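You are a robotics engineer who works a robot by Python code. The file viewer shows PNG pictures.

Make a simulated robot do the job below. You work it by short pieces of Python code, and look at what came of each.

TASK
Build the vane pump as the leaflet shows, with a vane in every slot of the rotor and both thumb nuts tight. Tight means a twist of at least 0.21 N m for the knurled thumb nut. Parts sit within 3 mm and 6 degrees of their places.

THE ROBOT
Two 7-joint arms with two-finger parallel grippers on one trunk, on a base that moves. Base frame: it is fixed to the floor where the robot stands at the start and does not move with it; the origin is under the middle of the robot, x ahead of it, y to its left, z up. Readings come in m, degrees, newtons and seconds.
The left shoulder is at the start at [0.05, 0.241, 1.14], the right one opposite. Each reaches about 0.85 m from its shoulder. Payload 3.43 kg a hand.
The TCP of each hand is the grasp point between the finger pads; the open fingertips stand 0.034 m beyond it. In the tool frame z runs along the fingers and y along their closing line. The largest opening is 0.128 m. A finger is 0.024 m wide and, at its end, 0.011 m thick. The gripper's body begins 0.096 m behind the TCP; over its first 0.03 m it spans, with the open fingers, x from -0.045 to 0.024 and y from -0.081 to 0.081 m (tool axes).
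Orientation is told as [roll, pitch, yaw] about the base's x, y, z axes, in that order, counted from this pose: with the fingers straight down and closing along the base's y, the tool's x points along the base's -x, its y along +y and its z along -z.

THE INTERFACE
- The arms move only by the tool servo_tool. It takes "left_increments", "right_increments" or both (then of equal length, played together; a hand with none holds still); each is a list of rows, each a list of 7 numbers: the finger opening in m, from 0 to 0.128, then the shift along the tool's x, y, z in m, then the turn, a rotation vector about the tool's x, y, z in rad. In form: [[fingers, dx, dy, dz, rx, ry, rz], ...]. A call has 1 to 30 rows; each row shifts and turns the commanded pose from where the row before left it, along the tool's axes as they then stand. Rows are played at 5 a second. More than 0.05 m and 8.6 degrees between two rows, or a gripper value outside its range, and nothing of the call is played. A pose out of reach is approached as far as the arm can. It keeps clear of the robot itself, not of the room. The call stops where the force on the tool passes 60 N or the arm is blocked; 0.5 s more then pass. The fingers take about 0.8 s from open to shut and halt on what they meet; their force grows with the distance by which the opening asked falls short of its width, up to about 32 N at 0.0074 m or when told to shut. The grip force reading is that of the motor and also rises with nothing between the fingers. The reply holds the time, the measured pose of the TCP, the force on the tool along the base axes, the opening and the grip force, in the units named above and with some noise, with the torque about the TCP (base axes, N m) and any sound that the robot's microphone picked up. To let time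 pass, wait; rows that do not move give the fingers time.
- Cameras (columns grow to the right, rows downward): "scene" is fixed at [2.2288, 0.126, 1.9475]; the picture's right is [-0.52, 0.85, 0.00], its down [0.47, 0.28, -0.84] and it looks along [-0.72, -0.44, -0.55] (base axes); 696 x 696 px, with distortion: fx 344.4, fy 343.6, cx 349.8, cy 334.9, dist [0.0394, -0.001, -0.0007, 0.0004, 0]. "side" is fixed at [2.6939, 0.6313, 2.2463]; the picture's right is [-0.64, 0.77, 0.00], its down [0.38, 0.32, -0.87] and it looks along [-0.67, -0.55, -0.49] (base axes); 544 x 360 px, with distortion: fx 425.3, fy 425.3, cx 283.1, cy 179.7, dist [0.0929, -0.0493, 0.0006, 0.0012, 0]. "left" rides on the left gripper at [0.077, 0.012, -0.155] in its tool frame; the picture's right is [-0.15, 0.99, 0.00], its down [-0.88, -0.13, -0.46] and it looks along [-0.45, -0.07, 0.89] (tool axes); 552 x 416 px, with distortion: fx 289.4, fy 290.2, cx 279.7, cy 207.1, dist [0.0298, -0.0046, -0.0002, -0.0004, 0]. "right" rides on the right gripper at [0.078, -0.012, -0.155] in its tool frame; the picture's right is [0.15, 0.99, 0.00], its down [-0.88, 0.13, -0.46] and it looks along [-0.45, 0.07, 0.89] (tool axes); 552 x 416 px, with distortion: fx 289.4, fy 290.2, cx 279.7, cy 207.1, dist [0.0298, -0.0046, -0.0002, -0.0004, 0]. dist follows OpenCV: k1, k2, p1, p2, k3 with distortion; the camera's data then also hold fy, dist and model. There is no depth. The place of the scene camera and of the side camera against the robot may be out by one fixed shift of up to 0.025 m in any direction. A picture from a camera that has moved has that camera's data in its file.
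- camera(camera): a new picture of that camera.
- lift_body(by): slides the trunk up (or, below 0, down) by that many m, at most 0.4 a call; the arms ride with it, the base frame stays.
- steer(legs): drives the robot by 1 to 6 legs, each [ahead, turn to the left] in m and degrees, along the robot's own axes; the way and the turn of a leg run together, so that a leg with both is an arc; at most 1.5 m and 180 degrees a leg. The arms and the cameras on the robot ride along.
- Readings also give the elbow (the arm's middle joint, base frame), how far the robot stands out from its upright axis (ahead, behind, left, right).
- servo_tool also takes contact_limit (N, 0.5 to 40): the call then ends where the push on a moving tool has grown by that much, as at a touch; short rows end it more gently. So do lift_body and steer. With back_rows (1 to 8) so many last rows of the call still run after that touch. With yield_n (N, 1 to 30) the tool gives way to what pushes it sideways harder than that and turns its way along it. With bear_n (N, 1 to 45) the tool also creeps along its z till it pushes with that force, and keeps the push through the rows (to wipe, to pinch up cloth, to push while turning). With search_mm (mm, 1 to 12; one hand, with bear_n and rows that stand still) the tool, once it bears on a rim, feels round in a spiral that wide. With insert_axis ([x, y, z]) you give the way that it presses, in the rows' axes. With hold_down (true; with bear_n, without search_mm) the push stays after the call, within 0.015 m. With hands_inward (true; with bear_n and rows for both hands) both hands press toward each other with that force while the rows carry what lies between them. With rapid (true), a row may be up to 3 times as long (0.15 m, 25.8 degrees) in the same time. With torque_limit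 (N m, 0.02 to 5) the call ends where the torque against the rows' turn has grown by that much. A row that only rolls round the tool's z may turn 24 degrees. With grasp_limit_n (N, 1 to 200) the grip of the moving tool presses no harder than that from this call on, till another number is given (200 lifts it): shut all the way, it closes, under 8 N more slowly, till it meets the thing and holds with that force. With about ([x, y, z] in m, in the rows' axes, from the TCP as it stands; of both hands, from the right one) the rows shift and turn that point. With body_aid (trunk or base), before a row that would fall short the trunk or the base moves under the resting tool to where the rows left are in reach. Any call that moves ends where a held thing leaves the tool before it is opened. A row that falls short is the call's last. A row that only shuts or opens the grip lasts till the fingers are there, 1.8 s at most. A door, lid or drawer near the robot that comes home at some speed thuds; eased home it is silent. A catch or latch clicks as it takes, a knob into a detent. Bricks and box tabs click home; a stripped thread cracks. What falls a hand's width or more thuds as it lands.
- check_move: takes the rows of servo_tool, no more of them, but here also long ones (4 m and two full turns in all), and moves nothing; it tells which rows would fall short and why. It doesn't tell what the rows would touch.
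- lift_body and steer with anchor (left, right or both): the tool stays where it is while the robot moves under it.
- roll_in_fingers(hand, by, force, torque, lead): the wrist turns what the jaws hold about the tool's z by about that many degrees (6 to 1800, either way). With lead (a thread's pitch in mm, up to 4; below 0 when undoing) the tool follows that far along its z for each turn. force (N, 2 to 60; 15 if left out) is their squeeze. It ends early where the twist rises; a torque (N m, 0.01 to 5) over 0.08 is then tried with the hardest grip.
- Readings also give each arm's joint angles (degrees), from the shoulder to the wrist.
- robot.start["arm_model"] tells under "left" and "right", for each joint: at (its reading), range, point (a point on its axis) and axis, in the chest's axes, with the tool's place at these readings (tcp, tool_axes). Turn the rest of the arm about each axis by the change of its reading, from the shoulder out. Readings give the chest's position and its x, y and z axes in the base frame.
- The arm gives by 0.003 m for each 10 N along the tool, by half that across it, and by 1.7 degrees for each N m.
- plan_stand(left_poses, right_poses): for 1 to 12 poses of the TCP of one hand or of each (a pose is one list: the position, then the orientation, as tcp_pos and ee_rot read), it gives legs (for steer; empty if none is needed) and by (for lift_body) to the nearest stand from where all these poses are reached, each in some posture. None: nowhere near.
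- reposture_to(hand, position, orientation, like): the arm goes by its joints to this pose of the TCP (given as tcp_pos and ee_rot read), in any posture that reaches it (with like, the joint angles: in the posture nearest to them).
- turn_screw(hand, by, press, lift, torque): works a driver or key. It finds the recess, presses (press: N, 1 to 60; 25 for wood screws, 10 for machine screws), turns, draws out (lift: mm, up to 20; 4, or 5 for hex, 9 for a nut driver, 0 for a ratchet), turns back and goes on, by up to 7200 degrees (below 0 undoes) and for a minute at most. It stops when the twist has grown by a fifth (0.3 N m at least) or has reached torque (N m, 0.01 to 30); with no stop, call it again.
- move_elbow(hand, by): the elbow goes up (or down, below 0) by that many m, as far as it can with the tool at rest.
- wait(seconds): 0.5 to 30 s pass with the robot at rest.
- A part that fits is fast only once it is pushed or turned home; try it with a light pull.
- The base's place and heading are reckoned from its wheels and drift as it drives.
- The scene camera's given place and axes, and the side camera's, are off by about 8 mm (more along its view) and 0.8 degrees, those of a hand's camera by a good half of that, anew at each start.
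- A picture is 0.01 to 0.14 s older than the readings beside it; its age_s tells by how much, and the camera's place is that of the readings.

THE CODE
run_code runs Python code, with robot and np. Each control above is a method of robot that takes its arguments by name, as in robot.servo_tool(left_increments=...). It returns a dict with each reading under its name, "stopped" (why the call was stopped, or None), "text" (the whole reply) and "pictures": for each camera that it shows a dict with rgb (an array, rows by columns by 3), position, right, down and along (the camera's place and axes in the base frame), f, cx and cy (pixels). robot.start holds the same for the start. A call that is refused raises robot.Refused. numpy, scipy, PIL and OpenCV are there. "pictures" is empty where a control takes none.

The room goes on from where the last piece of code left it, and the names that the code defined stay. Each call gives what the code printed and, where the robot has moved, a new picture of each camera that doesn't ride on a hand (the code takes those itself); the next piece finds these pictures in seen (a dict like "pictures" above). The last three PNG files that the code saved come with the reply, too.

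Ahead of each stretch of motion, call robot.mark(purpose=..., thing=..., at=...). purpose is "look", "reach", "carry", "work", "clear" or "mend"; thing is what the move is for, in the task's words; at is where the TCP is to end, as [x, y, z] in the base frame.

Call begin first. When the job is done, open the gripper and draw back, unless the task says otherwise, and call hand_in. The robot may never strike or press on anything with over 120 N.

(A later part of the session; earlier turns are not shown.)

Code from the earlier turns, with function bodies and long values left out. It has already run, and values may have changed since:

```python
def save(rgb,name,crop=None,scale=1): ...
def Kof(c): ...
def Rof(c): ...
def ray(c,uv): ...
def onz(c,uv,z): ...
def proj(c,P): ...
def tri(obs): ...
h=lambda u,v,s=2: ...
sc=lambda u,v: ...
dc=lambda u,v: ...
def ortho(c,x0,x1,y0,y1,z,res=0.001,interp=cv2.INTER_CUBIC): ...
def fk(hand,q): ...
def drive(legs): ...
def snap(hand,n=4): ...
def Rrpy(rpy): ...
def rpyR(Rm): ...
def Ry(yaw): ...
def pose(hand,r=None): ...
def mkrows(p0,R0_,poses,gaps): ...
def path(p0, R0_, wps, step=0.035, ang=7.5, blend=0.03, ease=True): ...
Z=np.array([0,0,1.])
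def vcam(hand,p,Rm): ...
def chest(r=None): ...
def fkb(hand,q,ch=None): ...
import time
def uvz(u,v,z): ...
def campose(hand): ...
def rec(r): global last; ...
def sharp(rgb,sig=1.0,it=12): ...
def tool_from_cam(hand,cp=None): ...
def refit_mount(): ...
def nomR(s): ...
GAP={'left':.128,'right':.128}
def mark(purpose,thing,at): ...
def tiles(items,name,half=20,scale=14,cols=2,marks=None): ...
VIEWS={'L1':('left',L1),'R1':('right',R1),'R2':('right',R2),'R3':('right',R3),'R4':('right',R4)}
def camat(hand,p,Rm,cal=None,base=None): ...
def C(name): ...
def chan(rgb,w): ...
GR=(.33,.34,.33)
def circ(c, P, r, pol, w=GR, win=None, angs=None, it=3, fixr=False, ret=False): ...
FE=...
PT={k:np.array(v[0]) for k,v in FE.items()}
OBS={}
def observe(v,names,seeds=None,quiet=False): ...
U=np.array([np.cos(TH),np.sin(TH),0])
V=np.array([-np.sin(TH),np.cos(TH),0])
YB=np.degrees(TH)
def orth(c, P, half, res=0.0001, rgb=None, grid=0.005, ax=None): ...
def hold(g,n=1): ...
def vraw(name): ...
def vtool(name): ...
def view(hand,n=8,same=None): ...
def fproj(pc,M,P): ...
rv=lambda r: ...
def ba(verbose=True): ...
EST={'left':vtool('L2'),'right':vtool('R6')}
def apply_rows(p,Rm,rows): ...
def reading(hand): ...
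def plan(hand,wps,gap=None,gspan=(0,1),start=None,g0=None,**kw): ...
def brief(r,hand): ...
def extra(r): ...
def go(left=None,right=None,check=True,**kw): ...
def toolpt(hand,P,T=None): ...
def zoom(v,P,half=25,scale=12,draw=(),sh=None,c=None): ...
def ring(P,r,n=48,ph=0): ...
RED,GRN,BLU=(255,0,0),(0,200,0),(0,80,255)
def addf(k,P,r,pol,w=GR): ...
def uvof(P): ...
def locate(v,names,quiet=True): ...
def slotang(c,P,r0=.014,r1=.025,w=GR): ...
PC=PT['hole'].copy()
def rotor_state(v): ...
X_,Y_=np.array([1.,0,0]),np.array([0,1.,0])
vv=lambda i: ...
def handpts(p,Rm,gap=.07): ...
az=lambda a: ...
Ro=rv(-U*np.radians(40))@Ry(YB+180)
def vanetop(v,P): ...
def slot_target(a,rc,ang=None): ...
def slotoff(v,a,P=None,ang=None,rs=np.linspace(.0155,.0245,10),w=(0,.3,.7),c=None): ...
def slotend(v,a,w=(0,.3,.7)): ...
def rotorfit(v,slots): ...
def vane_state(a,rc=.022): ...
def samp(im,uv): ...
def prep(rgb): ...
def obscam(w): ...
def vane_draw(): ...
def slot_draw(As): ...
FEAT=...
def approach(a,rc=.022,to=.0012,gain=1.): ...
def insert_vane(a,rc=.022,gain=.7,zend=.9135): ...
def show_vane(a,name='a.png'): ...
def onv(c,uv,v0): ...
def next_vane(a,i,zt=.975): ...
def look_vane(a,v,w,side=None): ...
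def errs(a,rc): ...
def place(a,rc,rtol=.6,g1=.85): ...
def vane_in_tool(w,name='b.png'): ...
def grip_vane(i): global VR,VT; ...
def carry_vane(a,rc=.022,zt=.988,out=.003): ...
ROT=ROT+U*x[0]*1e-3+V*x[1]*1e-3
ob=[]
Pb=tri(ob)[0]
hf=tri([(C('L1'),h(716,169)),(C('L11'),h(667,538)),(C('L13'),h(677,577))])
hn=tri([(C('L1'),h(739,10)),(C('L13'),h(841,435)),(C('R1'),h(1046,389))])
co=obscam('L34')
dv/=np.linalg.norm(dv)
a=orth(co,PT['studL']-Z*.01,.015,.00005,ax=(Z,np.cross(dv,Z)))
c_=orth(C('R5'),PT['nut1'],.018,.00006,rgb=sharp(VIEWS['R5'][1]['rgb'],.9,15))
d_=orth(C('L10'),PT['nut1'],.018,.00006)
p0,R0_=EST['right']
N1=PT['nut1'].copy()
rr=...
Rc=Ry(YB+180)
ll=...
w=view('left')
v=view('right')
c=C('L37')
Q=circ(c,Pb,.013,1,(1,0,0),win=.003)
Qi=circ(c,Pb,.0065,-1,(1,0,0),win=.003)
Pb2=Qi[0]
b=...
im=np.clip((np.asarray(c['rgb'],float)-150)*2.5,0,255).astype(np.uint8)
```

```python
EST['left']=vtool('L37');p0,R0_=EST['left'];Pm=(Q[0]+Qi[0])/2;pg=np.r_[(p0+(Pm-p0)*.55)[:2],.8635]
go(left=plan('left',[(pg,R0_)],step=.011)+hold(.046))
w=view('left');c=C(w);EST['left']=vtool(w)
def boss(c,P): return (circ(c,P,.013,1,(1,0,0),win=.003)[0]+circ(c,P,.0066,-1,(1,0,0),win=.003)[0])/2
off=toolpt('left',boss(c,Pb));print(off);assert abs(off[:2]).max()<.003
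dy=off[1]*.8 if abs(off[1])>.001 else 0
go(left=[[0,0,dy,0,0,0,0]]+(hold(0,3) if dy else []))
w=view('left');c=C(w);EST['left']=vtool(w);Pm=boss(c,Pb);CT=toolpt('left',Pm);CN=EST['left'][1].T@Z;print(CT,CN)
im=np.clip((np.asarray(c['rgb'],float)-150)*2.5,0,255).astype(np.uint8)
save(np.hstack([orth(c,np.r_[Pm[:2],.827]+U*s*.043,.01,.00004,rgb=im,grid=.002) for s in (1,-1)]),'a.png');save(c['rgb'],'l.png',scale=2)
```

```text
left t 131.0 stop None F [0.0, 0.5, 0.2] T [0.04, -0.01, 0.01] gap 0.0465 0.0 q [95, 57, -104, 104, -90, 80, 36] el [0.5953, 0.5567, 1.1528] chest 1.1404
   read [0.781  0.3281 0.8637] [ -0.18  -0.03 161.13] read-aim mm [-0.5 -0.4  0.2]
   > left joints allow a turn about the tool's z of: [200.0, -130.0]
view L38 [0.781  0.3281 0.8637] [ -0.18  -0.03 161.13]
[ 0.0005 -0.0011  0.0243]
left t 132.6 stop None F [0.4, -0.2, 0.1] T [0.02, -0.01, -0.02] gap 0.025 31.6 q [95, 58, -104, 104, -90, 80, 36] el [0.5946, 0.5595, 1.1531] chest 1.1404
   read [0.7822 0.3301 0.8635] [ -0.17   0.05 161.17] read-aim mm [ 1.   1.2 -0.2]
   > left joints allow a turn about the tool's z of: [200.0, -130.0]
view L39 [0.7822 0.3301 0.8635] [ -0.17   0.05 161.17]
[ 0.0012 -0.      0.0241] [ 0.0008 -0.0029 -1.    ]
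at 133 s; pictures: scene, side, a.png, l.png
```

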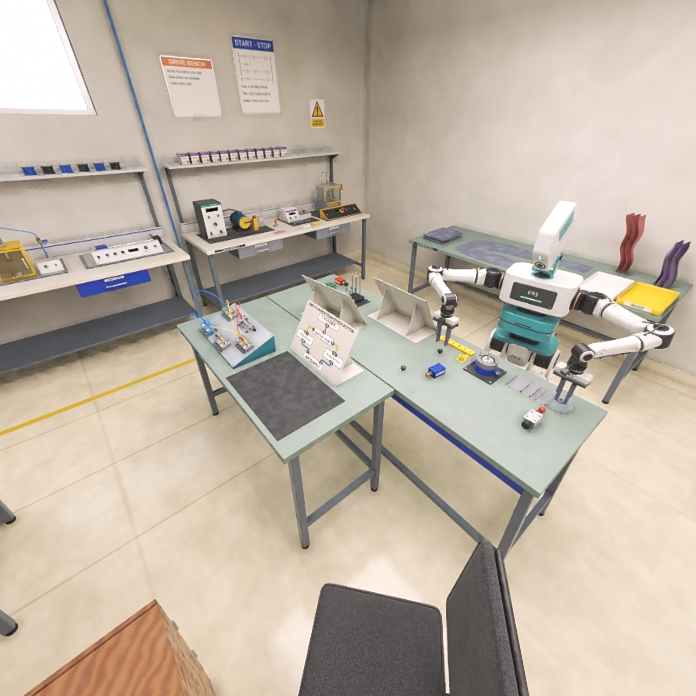

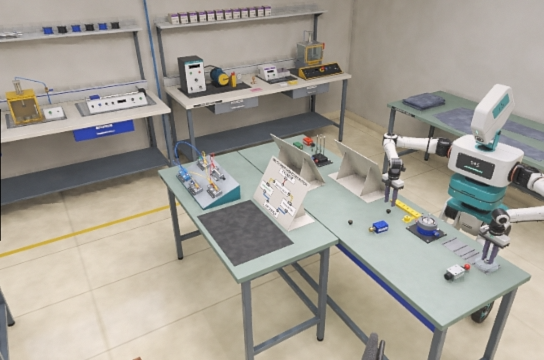

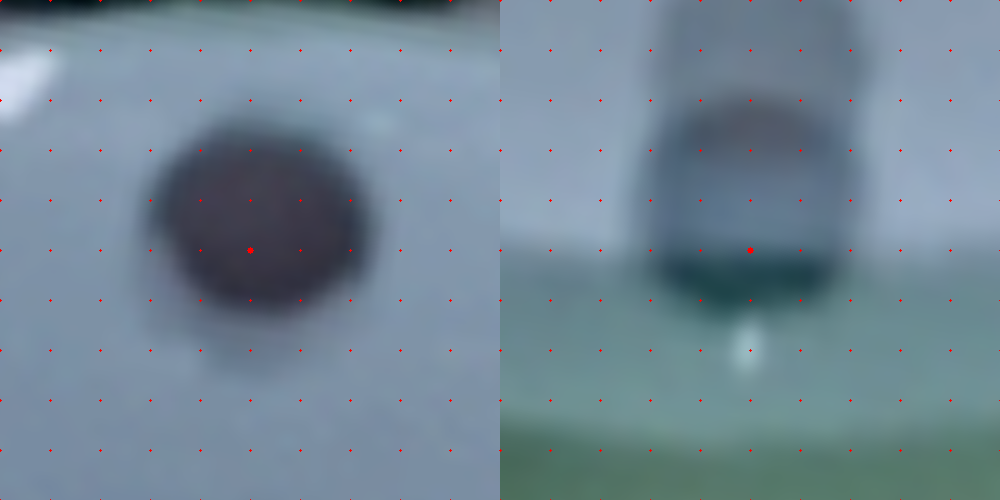

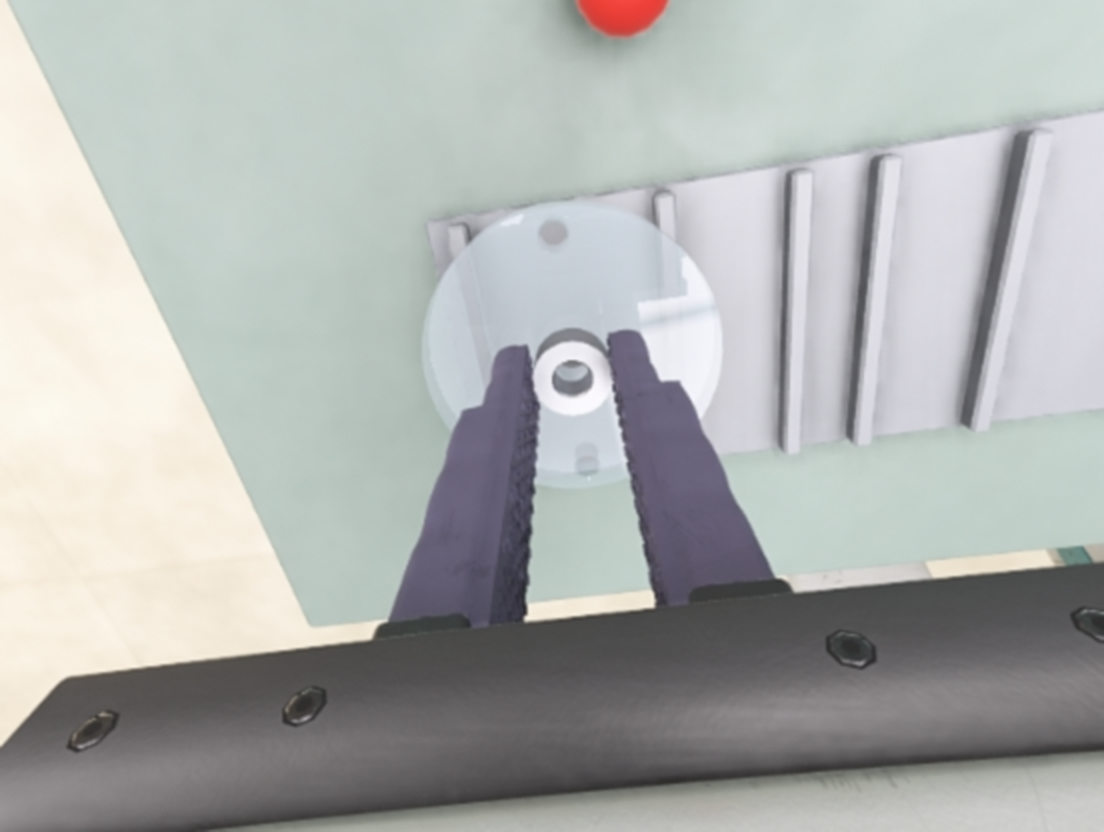

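```python
p0,R0_=EST['left'];Rt=Ry(71.37);AX=(PT['studL']+PT['studR'])/2;print(AX,PC,ROT)
pt=np.r_[(AX-Rt@(CT*[1,1,0]))[:2],.983]
mark("carry","cover",np.r_[pt[:2],.928])
go(left=plan('left',[(p0+Z*.04,R0_),(np.r_[pt[:2],.998]+V*.14,Ry(105)),(np.r_[pt[:2],1.003],Rt),(pt,Rt)],step=.026,blend=.025)+hold(0,2))
w=view('left');save(VIEWS[w][1]['rgb'],'l.png',scale=2)
locate(w,['s1','s4','holder'])
def cover_state(v):
    p,Rm=vtool(v);P=p+Rm@CT;Q=circ(C(v),P,.013,1,(1,0,0),win=.002,angs=np.r_[np.arange(-160,-55,4)])[0];Q=boss(C(v),P)
    B=P-Rm@CN*.026;print('  slip',((Q-P)*1e3).round(2),'bottom',uvof(B-np.r_[AX[:2],.878]),'n',uvof(Rm@CN),'yaw',rpyR(Rm)[2])
    ex=Rm@rv(Z*np.radians(.29))@X_
    save(zoom(v,P-Z*.02,85,6,draw=[(ring(B+ex*s*.043,.0045),RED) for s in(1,-1)]+[(ring(np.r_[PT[k][:2],B[2]],.0038),GRN) for k in('studL','studR')]),'a.png');return B
B=cover_state(w)
```

```text
[ 0.7034 -0.011   0.8994] [ 0.7035 -0.0112  0.854 ] [ 0.7039 -0.0108  0.8777]
left t 136.7 stop None F [0.2, -0.3, -1.5] T [0.01, 0.0, 0.0] gap 0.025 31.7 q [102, 3, -90, 83, -79, 92, -20] el [0.6775, 0.2872, 1.1999] chest 1.1399
   read [ 0.7032 -0.0116  0.9834] [-0.22 -0.07 71.03] read-aim mm [-0.5 -1.7  0.4]
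   > left joints allow a turn about the tool's z of: [150.0, -210.0]
view L40 [ 0.7032 -0.0116  0.9834] [-0.22 -0.07 71.03]
numpy/_core/fromnumeric.py:3860: RuntimeWarning: Mean of empty slice.
  return _methods._mean(a, axis=axis, dtype=dtype,
numpy/_core/_methods.py:144: RuntimeWarning: invalid value encountered in scalar divide
  ret = ret.dtype.type(ret / rcount)
dropped ['holder']
  located L40 [ 0.7019 -0.0114  0.9832] [-0.19 -0.06 71.04] vs est mm [-1.8 -1.5  0.2] rms 0.04
  slip [-0.05  0.07  0.  ] bottom [-0.0012 -0.0019  0.0551] n [-0.0004 -0.0019  1.    ] yaw 71.03979877264278
at 137 s; pictures: scene, side, l.png, a.png
```

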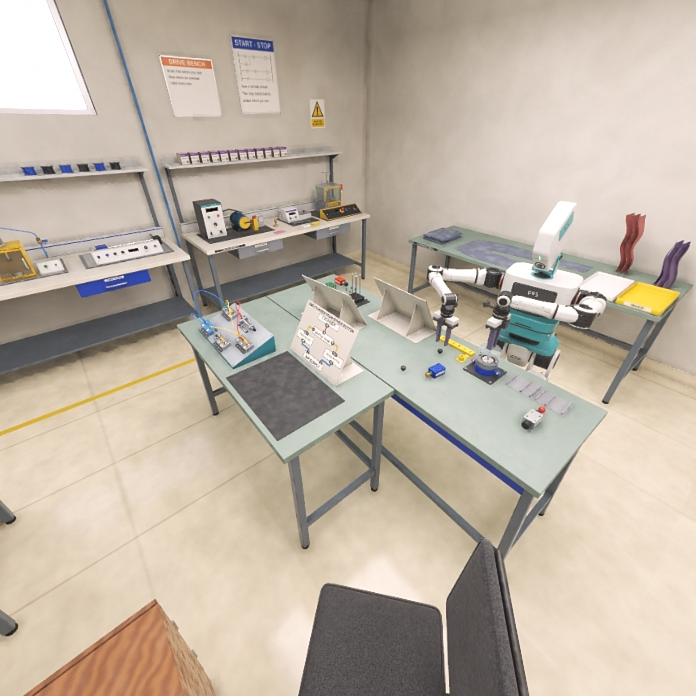

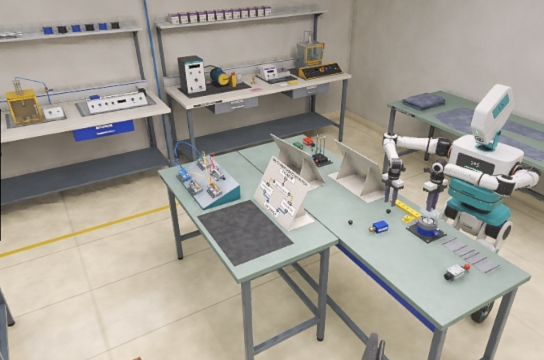

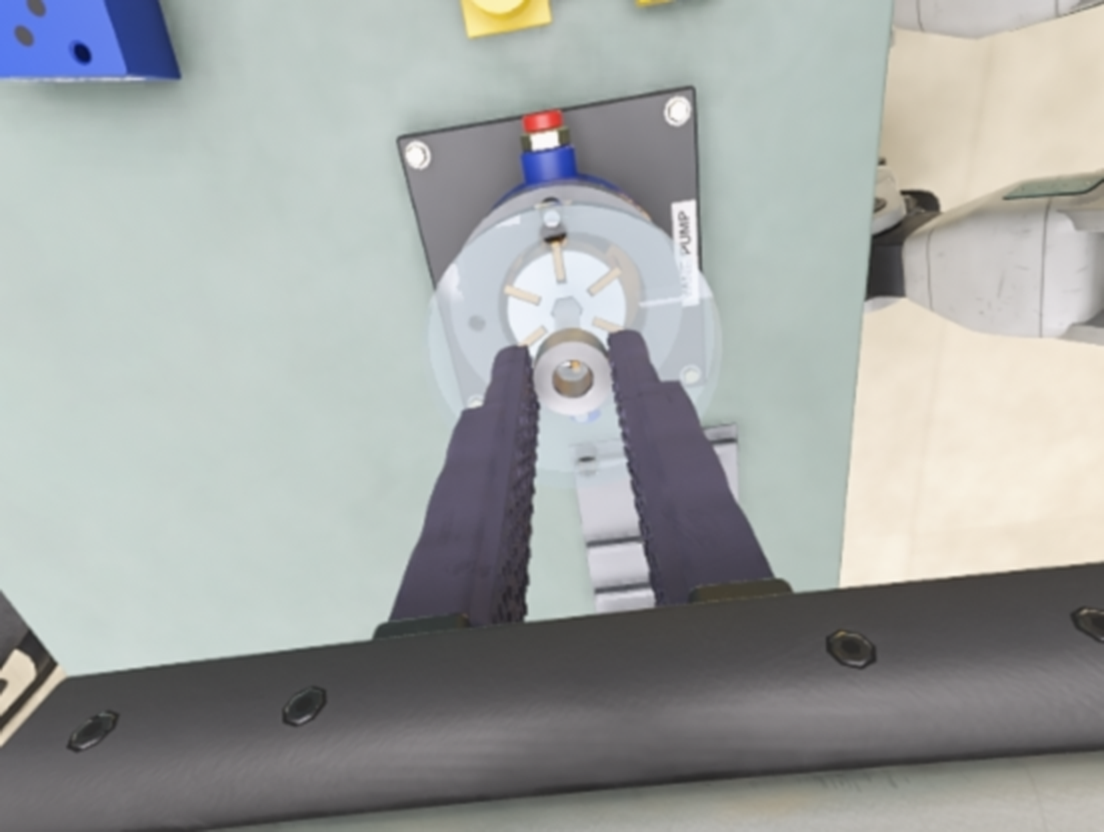

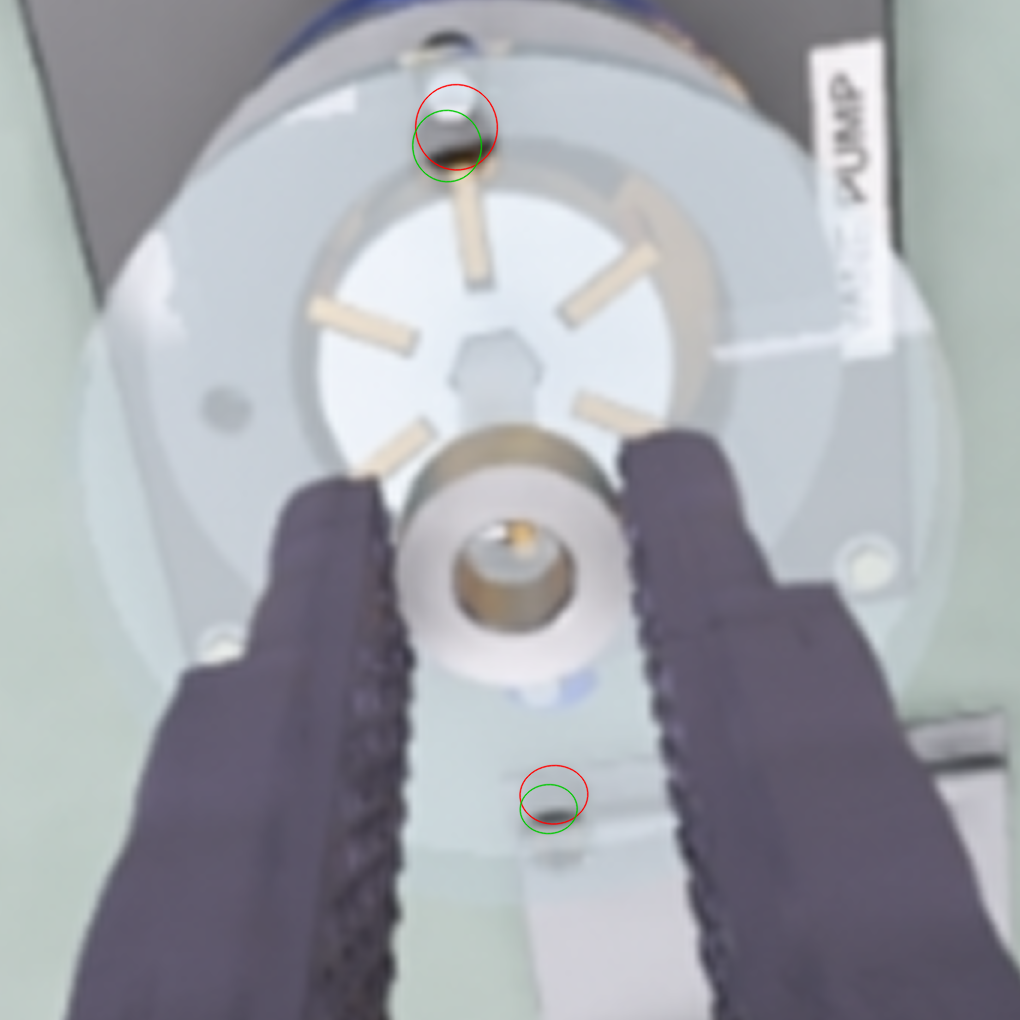

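```python
import warnings;warnings.filterwarnings('ignore')
p0,R0_=EST['left'];d=U*.0010+V*.0017;Rt=rv(Z*np.radians(.2))@R0_
go(left=plan('left',[(p0+d-Z*.003,Rt),(p0+d-Z*.032,Rt)],step=.0045,blend=.001,ease=False),contact_limit=4)
w=view('left');locate(w,['s1','s4','studR']);B=cover_state(w)
```

```text
left t 138.7 stop None F [0.3, -1.2, -1.0] T [-0.04, 0.03, 0.01] gap 0.025 31.9 q [99, 4, -93, 84, -81, 89, -19] el [0.6789, 0.2901, 1.1916] chest 1.1398
   read [ 0.7046 -0.0085  0.9503] [-0.17  0.11 71.62] read-aim mm [ 1.2  1.6 -0.9]
   > left joints allow a turn about the tool's z of: [150.0, -210.0]
view L41 [ 0.7046 -0.0085  0.9503] [-0.17  0.11 71.62]
  located L41 [ 0.7039 -0.0088  0.9502] [-0.17  0.14 71.61] vs est mm [ 0.5  1.3 -1. ] rms 0.03
  slip [-0.    0.18  0.  ] bottom [-0.0001  0.0009  0.0222] n [-0.0002  0.0017  1.    ] yaw 71.6146738638296
at 139 s; pictures: scene, side, a.png
```

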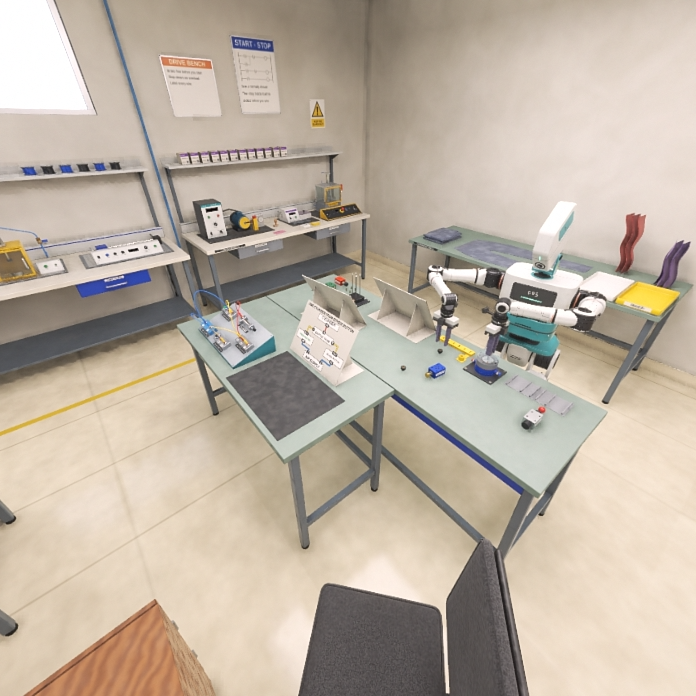

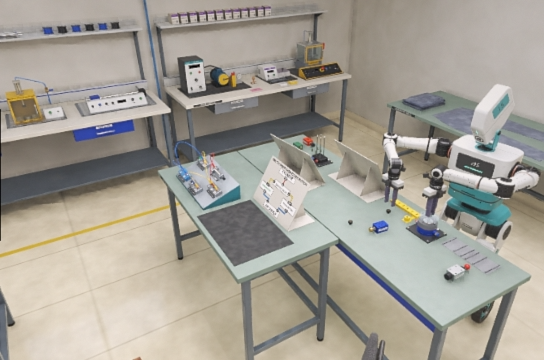

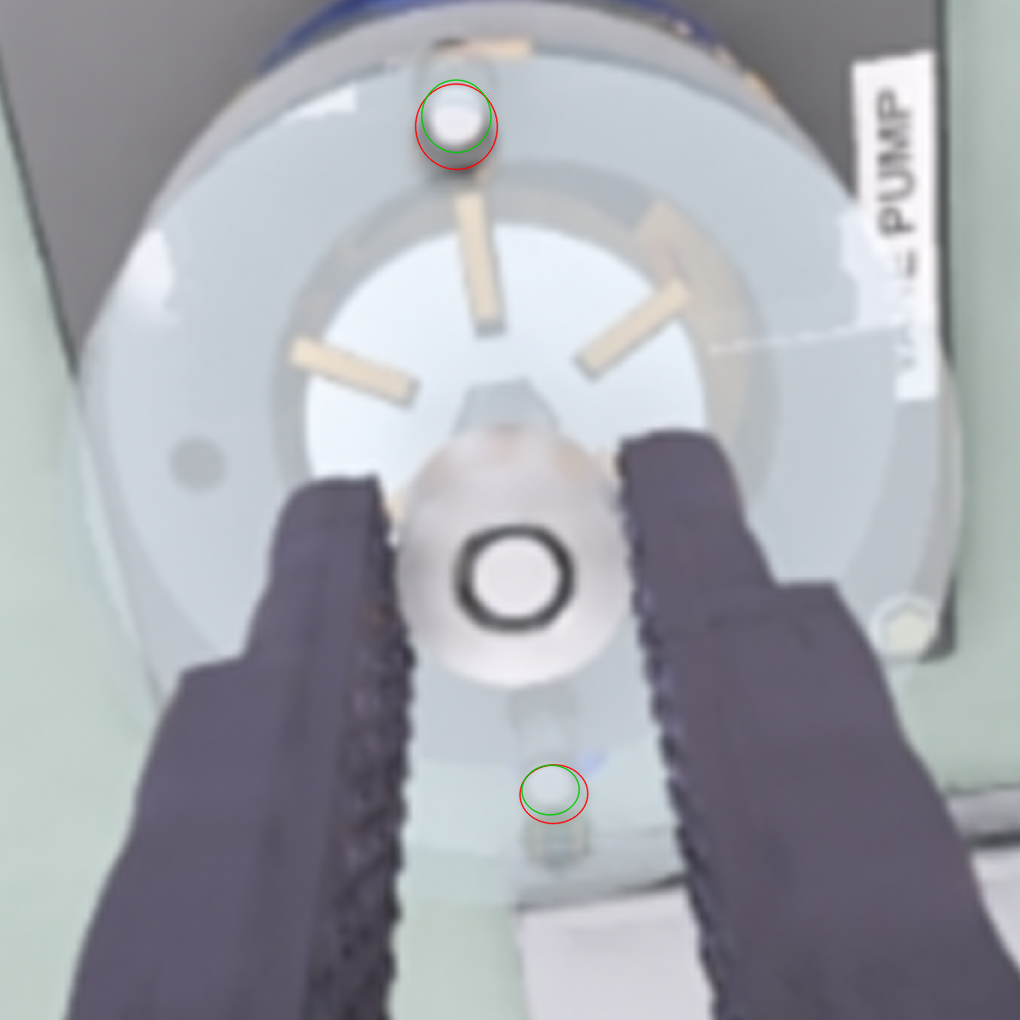

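```python
p0,R0_=EST['left'];d=-V*.0009
go(left=plan('left',[(p0+d-Z*.001,R0_),(p0+d-Z*.028,R0_)],step=.003,blend=.001,ease=False),contact_limit=7)
w=view('left');locate(w,['s1','s4','studR']);B=cover_state(w)
```

```text
left t 141.3 stop stopped in row 10 (left hand): the force on the tool changed by as much as was asked; the commanded pose now lies on the row's line, as far along as the tool got F [-0.9, 0.9, 0.9] T [-0.03, -0.07, -0.03] gap 0.025 31.6 q [98, 3, -94, 84, -82, 87, -19] el [0.6792, 0.29, 1.1818] chest 1.1397
   read [ 0.7043 -0.0103  0.931 ] [ 0.02 -0.04 71.52] read-aim mm [ 0.7 -0.6  8.8]
   > left joints allow a turn about the tool's z of: [150.0, -210.0]
   > stopped in row 10 (left hand): the force on the tool changed by as much as was asked; the commanded pose now lies on the row's line, as far along as the tool got
view L42 [ 0.7043 -0.0103  0.931 ] [ 0.02 -0.04 71.52]
  located L42 [ 0.7037 -0.0103  0.9303] [ 0.02  0.05 71.53] vs est mm [-0.5 -0.1 -0.8] rms 0.14
  slip [0.13 0.69 0.  ] bottom [ 0.     -0.0005  0.0022] n [0.0033 0.0001 1.    ] yaw 71.53085359915569
at 141 s; pictures: scene, side, a.png
```

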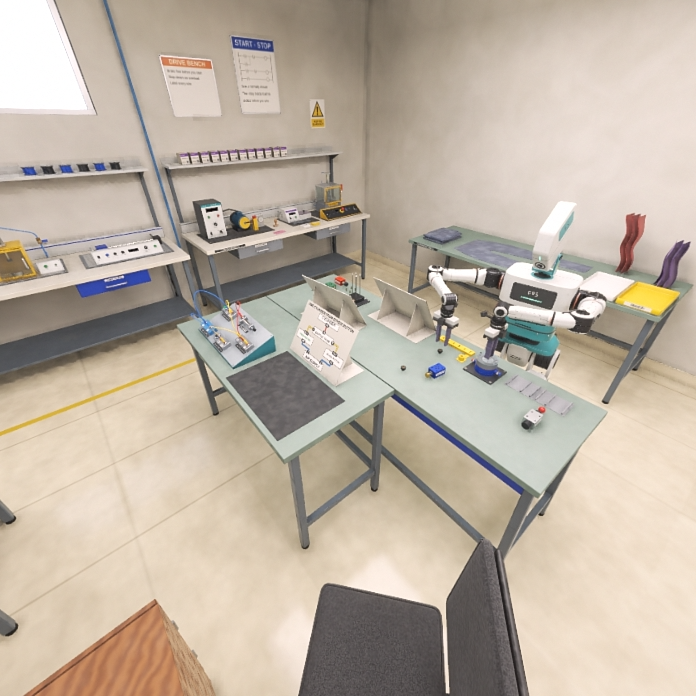

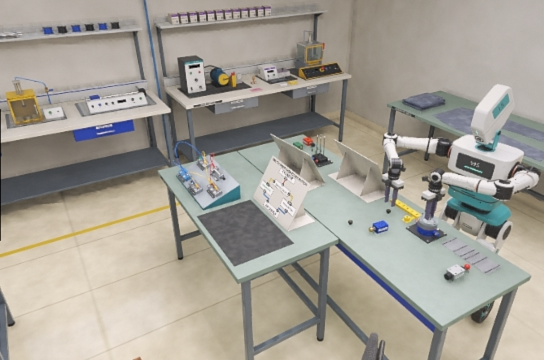

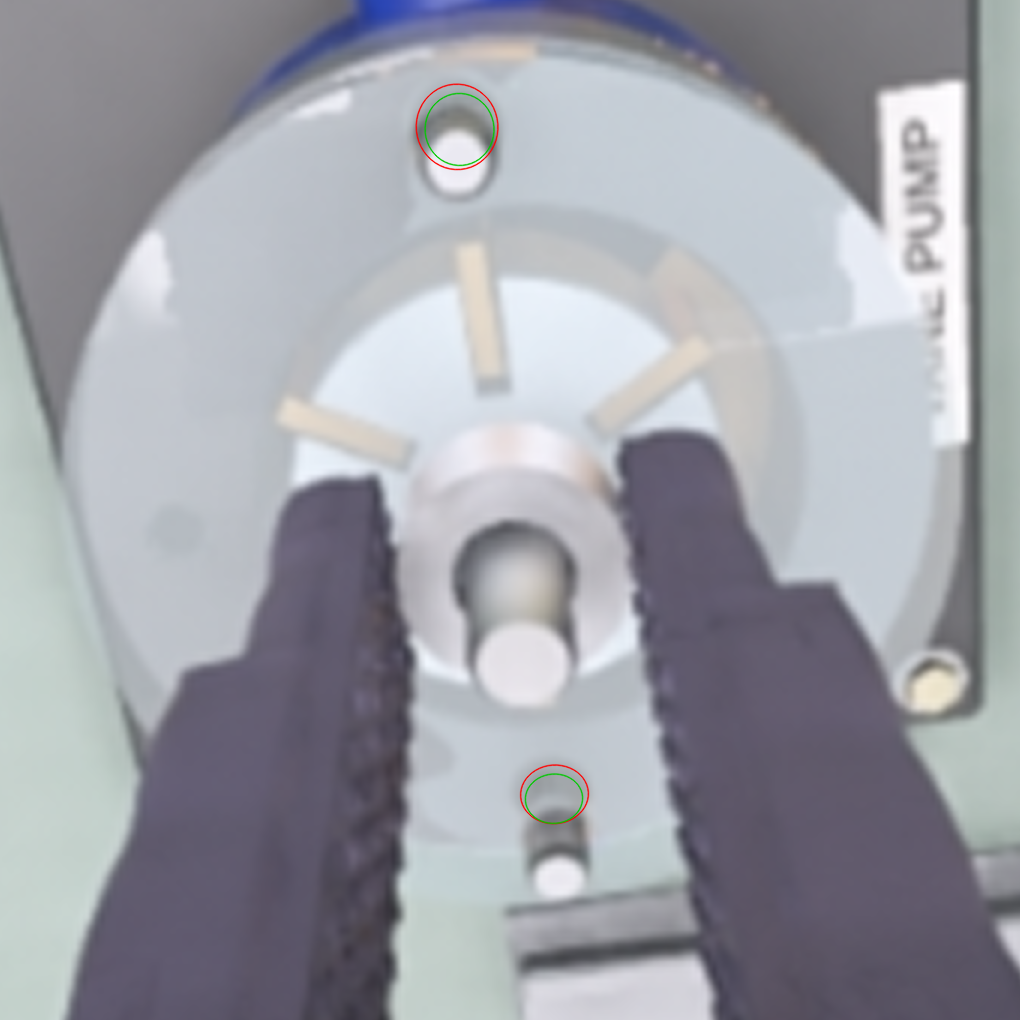

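```python
locate('R48',['nut1','holder','s4'])
for k in list(OBS):
    if k[0] in ('L41','L42') and k[1]=='studR': del OBS[k]
t0=time.time();ba(['R48']);print(time.time()-t0)
v=view('right');locate(v,['nut1','holder','s4']);EST['left']=vtool('L42');N1=PT['nut1'].copy()
p0,R0_=EST['left'];po=uvz(.635,.415,.895)
mark("clear","cover",po);go(left=hold(.046,2))
ll=plan('left',[(p0+Z*.055,Ry(YB+95)),(uvz(.655,.32,.975),rv(-U*np.radians(15))@Ry(YB+135)),(po,Ro)],step=.028,blend=.02)
p1,R1_=EST['right']
rr=hold(.044,8)+plan('right',[(N1+Z*.042,Ry(YB))],step=.012)
go(left=ll,right=rr)
w=view('left');v=view('right');locate(v,['nut1','holder','s4']);print(toolpt('right',N1))
save(np.rot90(zoom(w,ROT,95,6)),'l.png');save(VIEWS[v][1]['rgb'],'r.png',scale=2)
```

```text
located R48 [ 0.6678 -0.2605  0.8993] [  0.23  -0.18 -18.86] vs est mm [-0.3  0.2 -0.7] rms 0.05
L [-0.8 -4.8  6.2 -1.2  1.1  1.4] [0.2 0.2 0.6 0.7 0.8 0.7]
R [ 1.3 -1.   1.7  2.8  5.  -5.6] [0.2 0.2 0.6 0.5 0.6 0.7] [0.0116 0.0011 0.0339] cost 110.8
R48 [ 0.4 -0.  -0.3 -0.6  0.3  0.2] rms 0.06 
{'dowel': [0.742, -0.0243, 0.8664], 'holder': [0.6691, -0.142, 0.8261], 'hole': [0.7034, -0.0111, 0.8545], 'nut1': [0.6682, -0.2604, 0.822], 'rh': [0.7306, 0.1918, 0.8363], 'rh2': [0.7579, 0.1393, 0.8363], 'rh3': [0.6768, 0.167, 0.8363], 'rotor': [0.7472, 0.2407, 0.8367], 's1': [0.6191, -0.0563, 0.8118], 's2': [0.6645, 0.0762, 0.8119], 's3': [0.7875, 0.0341, 0.8117], 's4': [0.7422, -0.0985, 0.8117], 'shaft': [0.6694, -0.1421, 0.9036], 'studL': [0.7171, 0.0297, 0.8998], 'studR': [0.6892, -0.0517, 0.8999], 't1': [0.8395, -0.193, 0.8401], 't2': [0.8256, -0.2217, 0.8402], 't3': [0.8759, -0.2105, 0.8401], 't4': [0.8622, -0.2394, 0.8402]}
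6.397697925567627
view R49 [ 0.6673 -0.2598  0.9   ] [  0.26  -0.18 -19.01]
  located R49 [ 0.6677 -0.26    0.8998] [  0.23  -0.19 -19.01] vs est mm [-0.1  0.5  0.5] rms 0.04
left t 142.3 stop None F [0.0, -0.4, -0.5] T [-0.01, 0.0, 0.01] gap 0.0462 0.0 q [98, 3, -94, 84, -82, 87, -19] el [0.6792, 0.29, 1.1818] chest 1.1398
   read [ 0.7043 -0.0103  0.9311] [ 0.02 -0.04 71.53] read-aim mm [0.5 0.  0.8]
   > left joints allow a turn about the tool's z of: [150.0, -210.0]
left t 146.0 stop None F [-0.2, -0.2, -0.1] T [0.02, 0.0, 0.02] gap 0.0462 0.0 q [80, 58, -89, 102, -60, 63, 24] el [0.5921, 0.5594, 1.1093] chest 1.1397
   read [0.7381 0.1879 0.894 ] [ 40.28  -0.1  161.24] read-aim mm [ 3.   0.6 -1. ]
right t 146.0 stop None F [0.1, 0.1, 0.3] T [0.02, 0.0, 0.04] gap 0.0437 0.0 q [87, 63, -94, 109, -93, 84, -124] el [0.4178, -0.4273, 1.1295] chest 1.1397
   read [ 0.6688 -0.2612  0.864 ] [  0.3   -0.13 -19.04] read-aim mm [ 0.6 -0.8  0. ]
   > left joints allow a turn about the tool's z of: [200.0, -170.0]
   > right joints allow a turn about the tool's z of: [290.0, -40.0]
view L43 [0.7381 0.1879 0.894 ] [ 40.28  -0.1  161.24]
view R50 [ 0.6688 -0.2612  0.864 ] [  0.3   -0.13 -19.04]
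  located R50 [ 0.6686 -0.2609  0.864 ] [  0.25  -0.12 -19.02] vs est mm [ 0.4 -0.5  0. ] rms 0.08
[0.0006 0.0002 0.042 ]
at 146 s; pictures: scene, side, l.png, r.png
```

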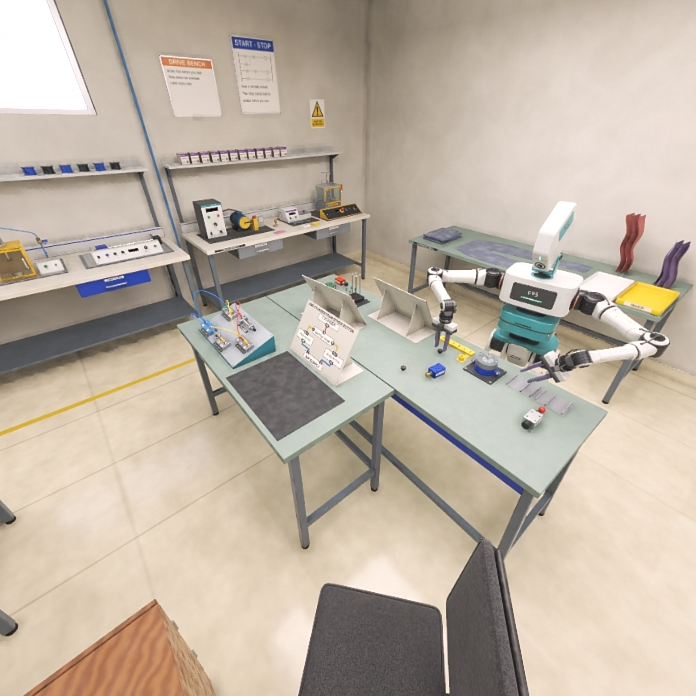

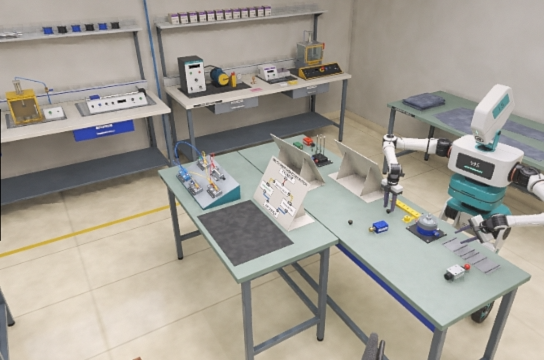

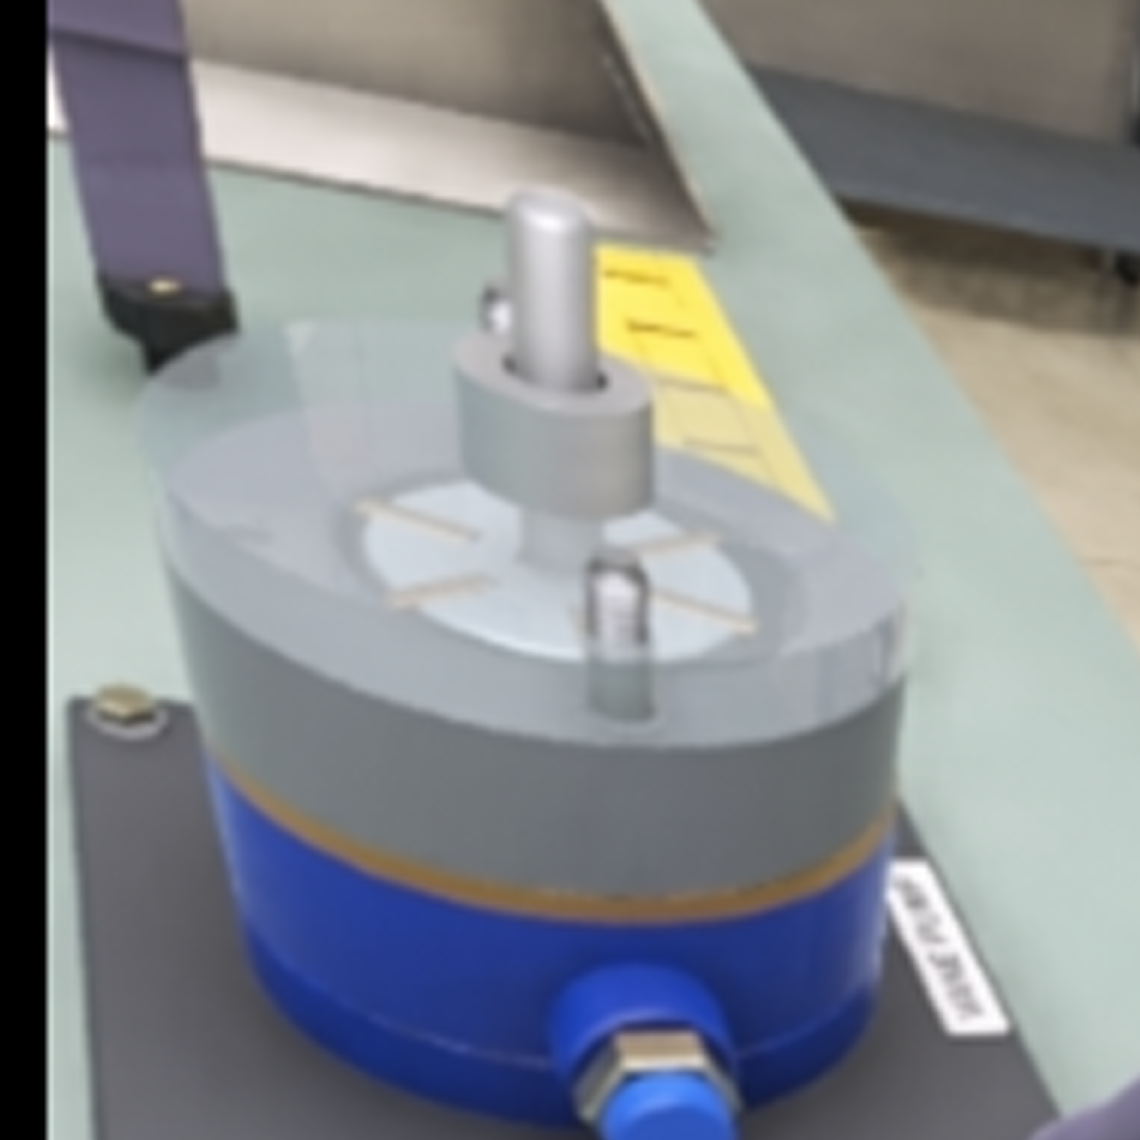

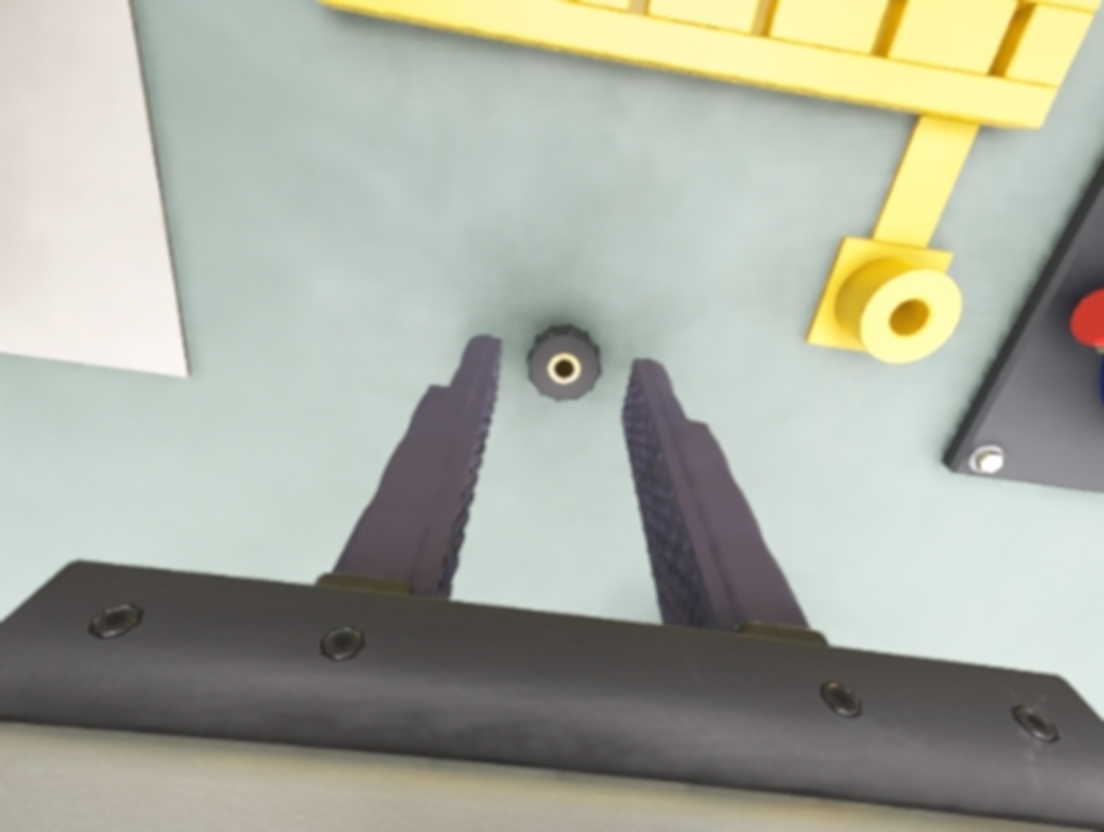

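```python
p0,R0_=EST['right'];pg=np.r_[(p0+(N1-p0)*.8)[:2],.848]
mark("reach","thumb nut",pg)
go(right=plan('right',[(pg,Ry(YB+13))],step=.007,ang=5,gap=.036)+hold(.036))
v=view('right');locate(v,['nut1','holder','s4']);off=toolpt('right',N1);print(off)
d=np.where(abs(off[:2])>.0005,off[:2],0)
go(right=[[0,d[0],d[1],0,0,0,0]]+(hold(0,3) if d.any() else []))
v=view('right');locate(v,['holder','s4']);Q=circ(C(v),N1,*FE['nut1'][1:]);NT=toolpt('right',Q[0]);NN=EST['right'][1].T@Z;print(Q,NT,NN)
save(zoom(v,N1,40,9,sh=(.9,15)),'a.png')
```

```text
right t 147.2 stop None F [-0.1, 0.2, 0.0] T [-0.03, -0.03, -0.03] gap 0.0358 0.0 q [85, 62, -94, 108, -95, 83, -137] el [0.4205, -0.4289, 1.1236] chest 1.1397
   read [ 0.6676 -0.2606  0.8484] [-0.07  0.23 -5.81] read-aim mm [-0.7 -0.1  0.4]
   > right joints allow a turn about the tool's z of: [310.0, -30.0]
view R51 [ 0.6676 -0.2606  0.8484] [-0.07  0.23 -5.81]
  located R51 [ 0.6679 -0.26    0.8482] [-0.11  0.27 -5.85] vs est mm [-0.4  0.5  0.2] rms 0.09
[-0.0004 -0.0003  0.0263]
right t 147.7 stop None F [0.3, -0.4, -0.7] T [-0.02, -0.03, 0.01] gap 0.0268 31.9 q [85, 62, -94, 108, -95, 83, -137] el [0.4205, -0.4289, 1.1236] chest 1.1397
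   read [ 0.6676 -0.2606  0.8483] [-0.08  0.23 -5.81] read-aim mm [-0.4 -0.6  0. ]
   > right joints allow a turn about the tool's z of: [310.0, -30.0]
view R52 [ 0.6676 -0.2606  0.8483] [-0.08  0.23 -5.81]
  located R52 [ 0.6679 -0.2602  0.8481] [-0.11  0.27 -5.83] vs est mm [ 0.  -0.2 -0.2] rms 0.09
(array([ 0.6682, -0.2603,  0.822 ]), np.float64(0.0058791955251221795), np.float64(0.00825151492015331)) [-0.0004 -0.      0.0261] [ 0.0047 -0.002  -1.    ]
at 148 s; pictures: scene, side, a.png
```

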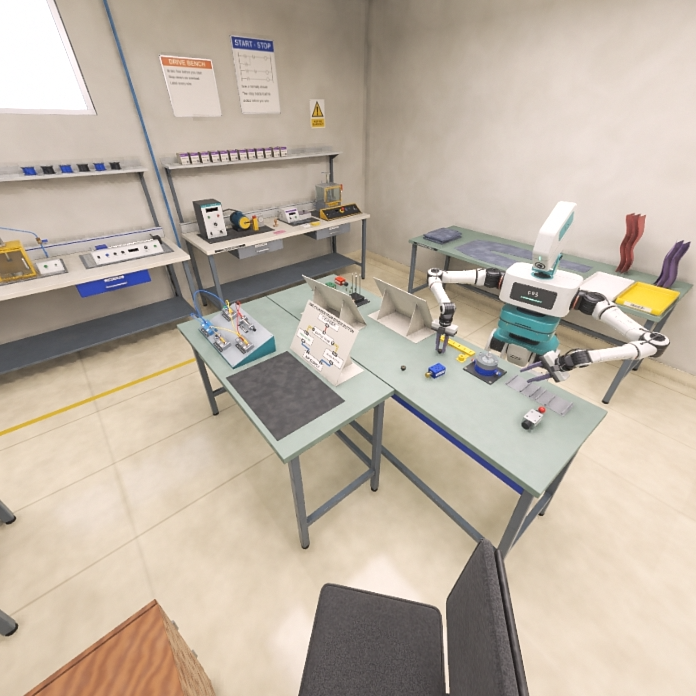

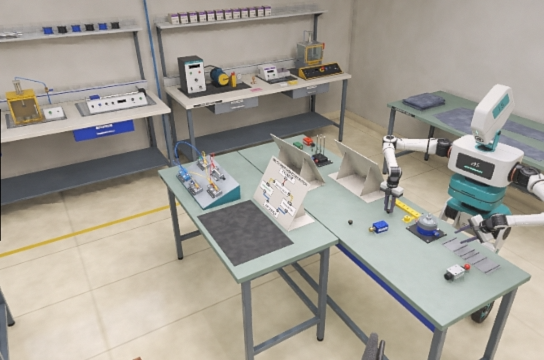

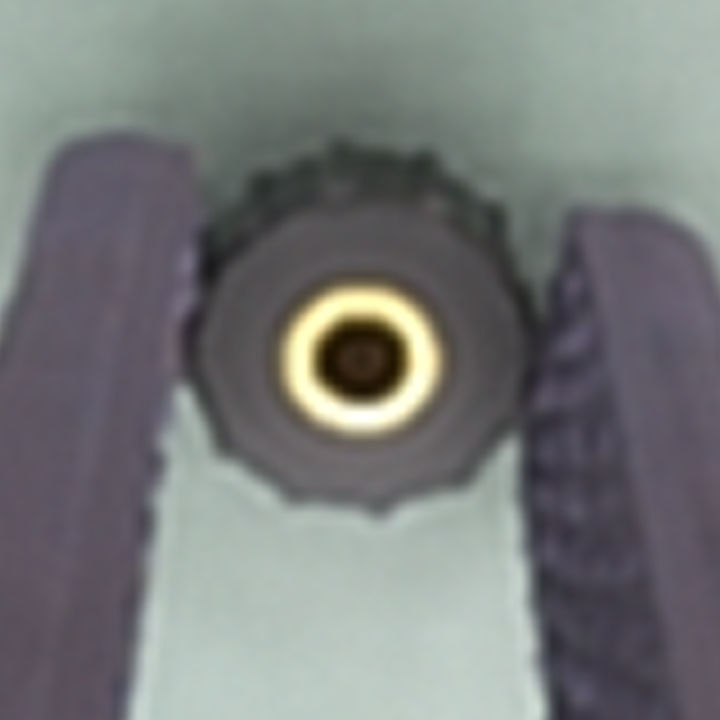

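```python
def nut_state(stud):
    p,Rm=EST['right'];B=p+Rm@(NT-NN*.02);d=B-PT[stud];print('  nut bottom vs stud top (uvz mm)',(uvof(d)*1e3).round(2),'axis lean deg',np.degrees(uvof(Rm@NN)[:2]).round(2));return d
p0,R0_=EST['right'];Rt=Ry(YB+55);pt=PT['studR']+Z*.005-Rt@(NT-NN*.02)
mark("carry","thumb nut",pt-Z*.006)
go(right=plan('right',[(p0+Z*.04,R0_),(np.r_[(p0+(pt-p0)*.55)[:2],.96],Ry(YB+38)),(np.r_[pt[:2],.975],Rt),(pt+Z*.005,Rt)],step=.026,blend=.02)+mkrows(pt+Z*.005,Rt,[(pt+Z*.001,Rt),(pt,Rt)],[0,0]))
v=view('right');w=view('left');locate(v,['s1','s2','s4','holder','t1','t2']);nut_state('studR')
print(toolpt('right',circ(C(v),EST['right'][0]+EST['right'][1]@NT,*FE['nut1'][1:])[0]))
save(np.rot90(zoom(w,PT['studR'],50,10)),'l.png');save(VIEWS[v][1]['rgb'],'r.png',scale=2)
```

```text
right t 150.9 stop None F [-0.5, -0.3, -0.5] T [0.03, -0.01, -0.01] gap 0.0268 31.7 q [96, 31, -88, 106, -84, 93, -149] el [0.5529, -0.3205, 1.1674] chest 1.1403
   read [ 0.6879 -0.051   0.9509] [-0.1  -0.13 36.36] read-aim mm [-1.   1.  -0.1]
   > right joints allow a turn about the tool's z of: [320.0, -20.0]
view R53 [ 0.6879 -0.051   0.9509] [-0.1  -0.13 36.36]
view L44 [0.7376 0.1881 0.8934] [ 40.22   0.02 161.08]
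  located R53 [ 0.6878 -0.051   0.9514] [-0.07 -0.13 36.35] vs est mm [-1.   1.1  0.4] rms 0.04
  nut bottom vs stud top (uvz mm) [-1.22  0.74  5.4 ] axis lean deg [-0.19 -0.35]
[-0.0004 -0.0001  0.0261]
at 151 s; pictures: scene, side, l.png, r.png
```

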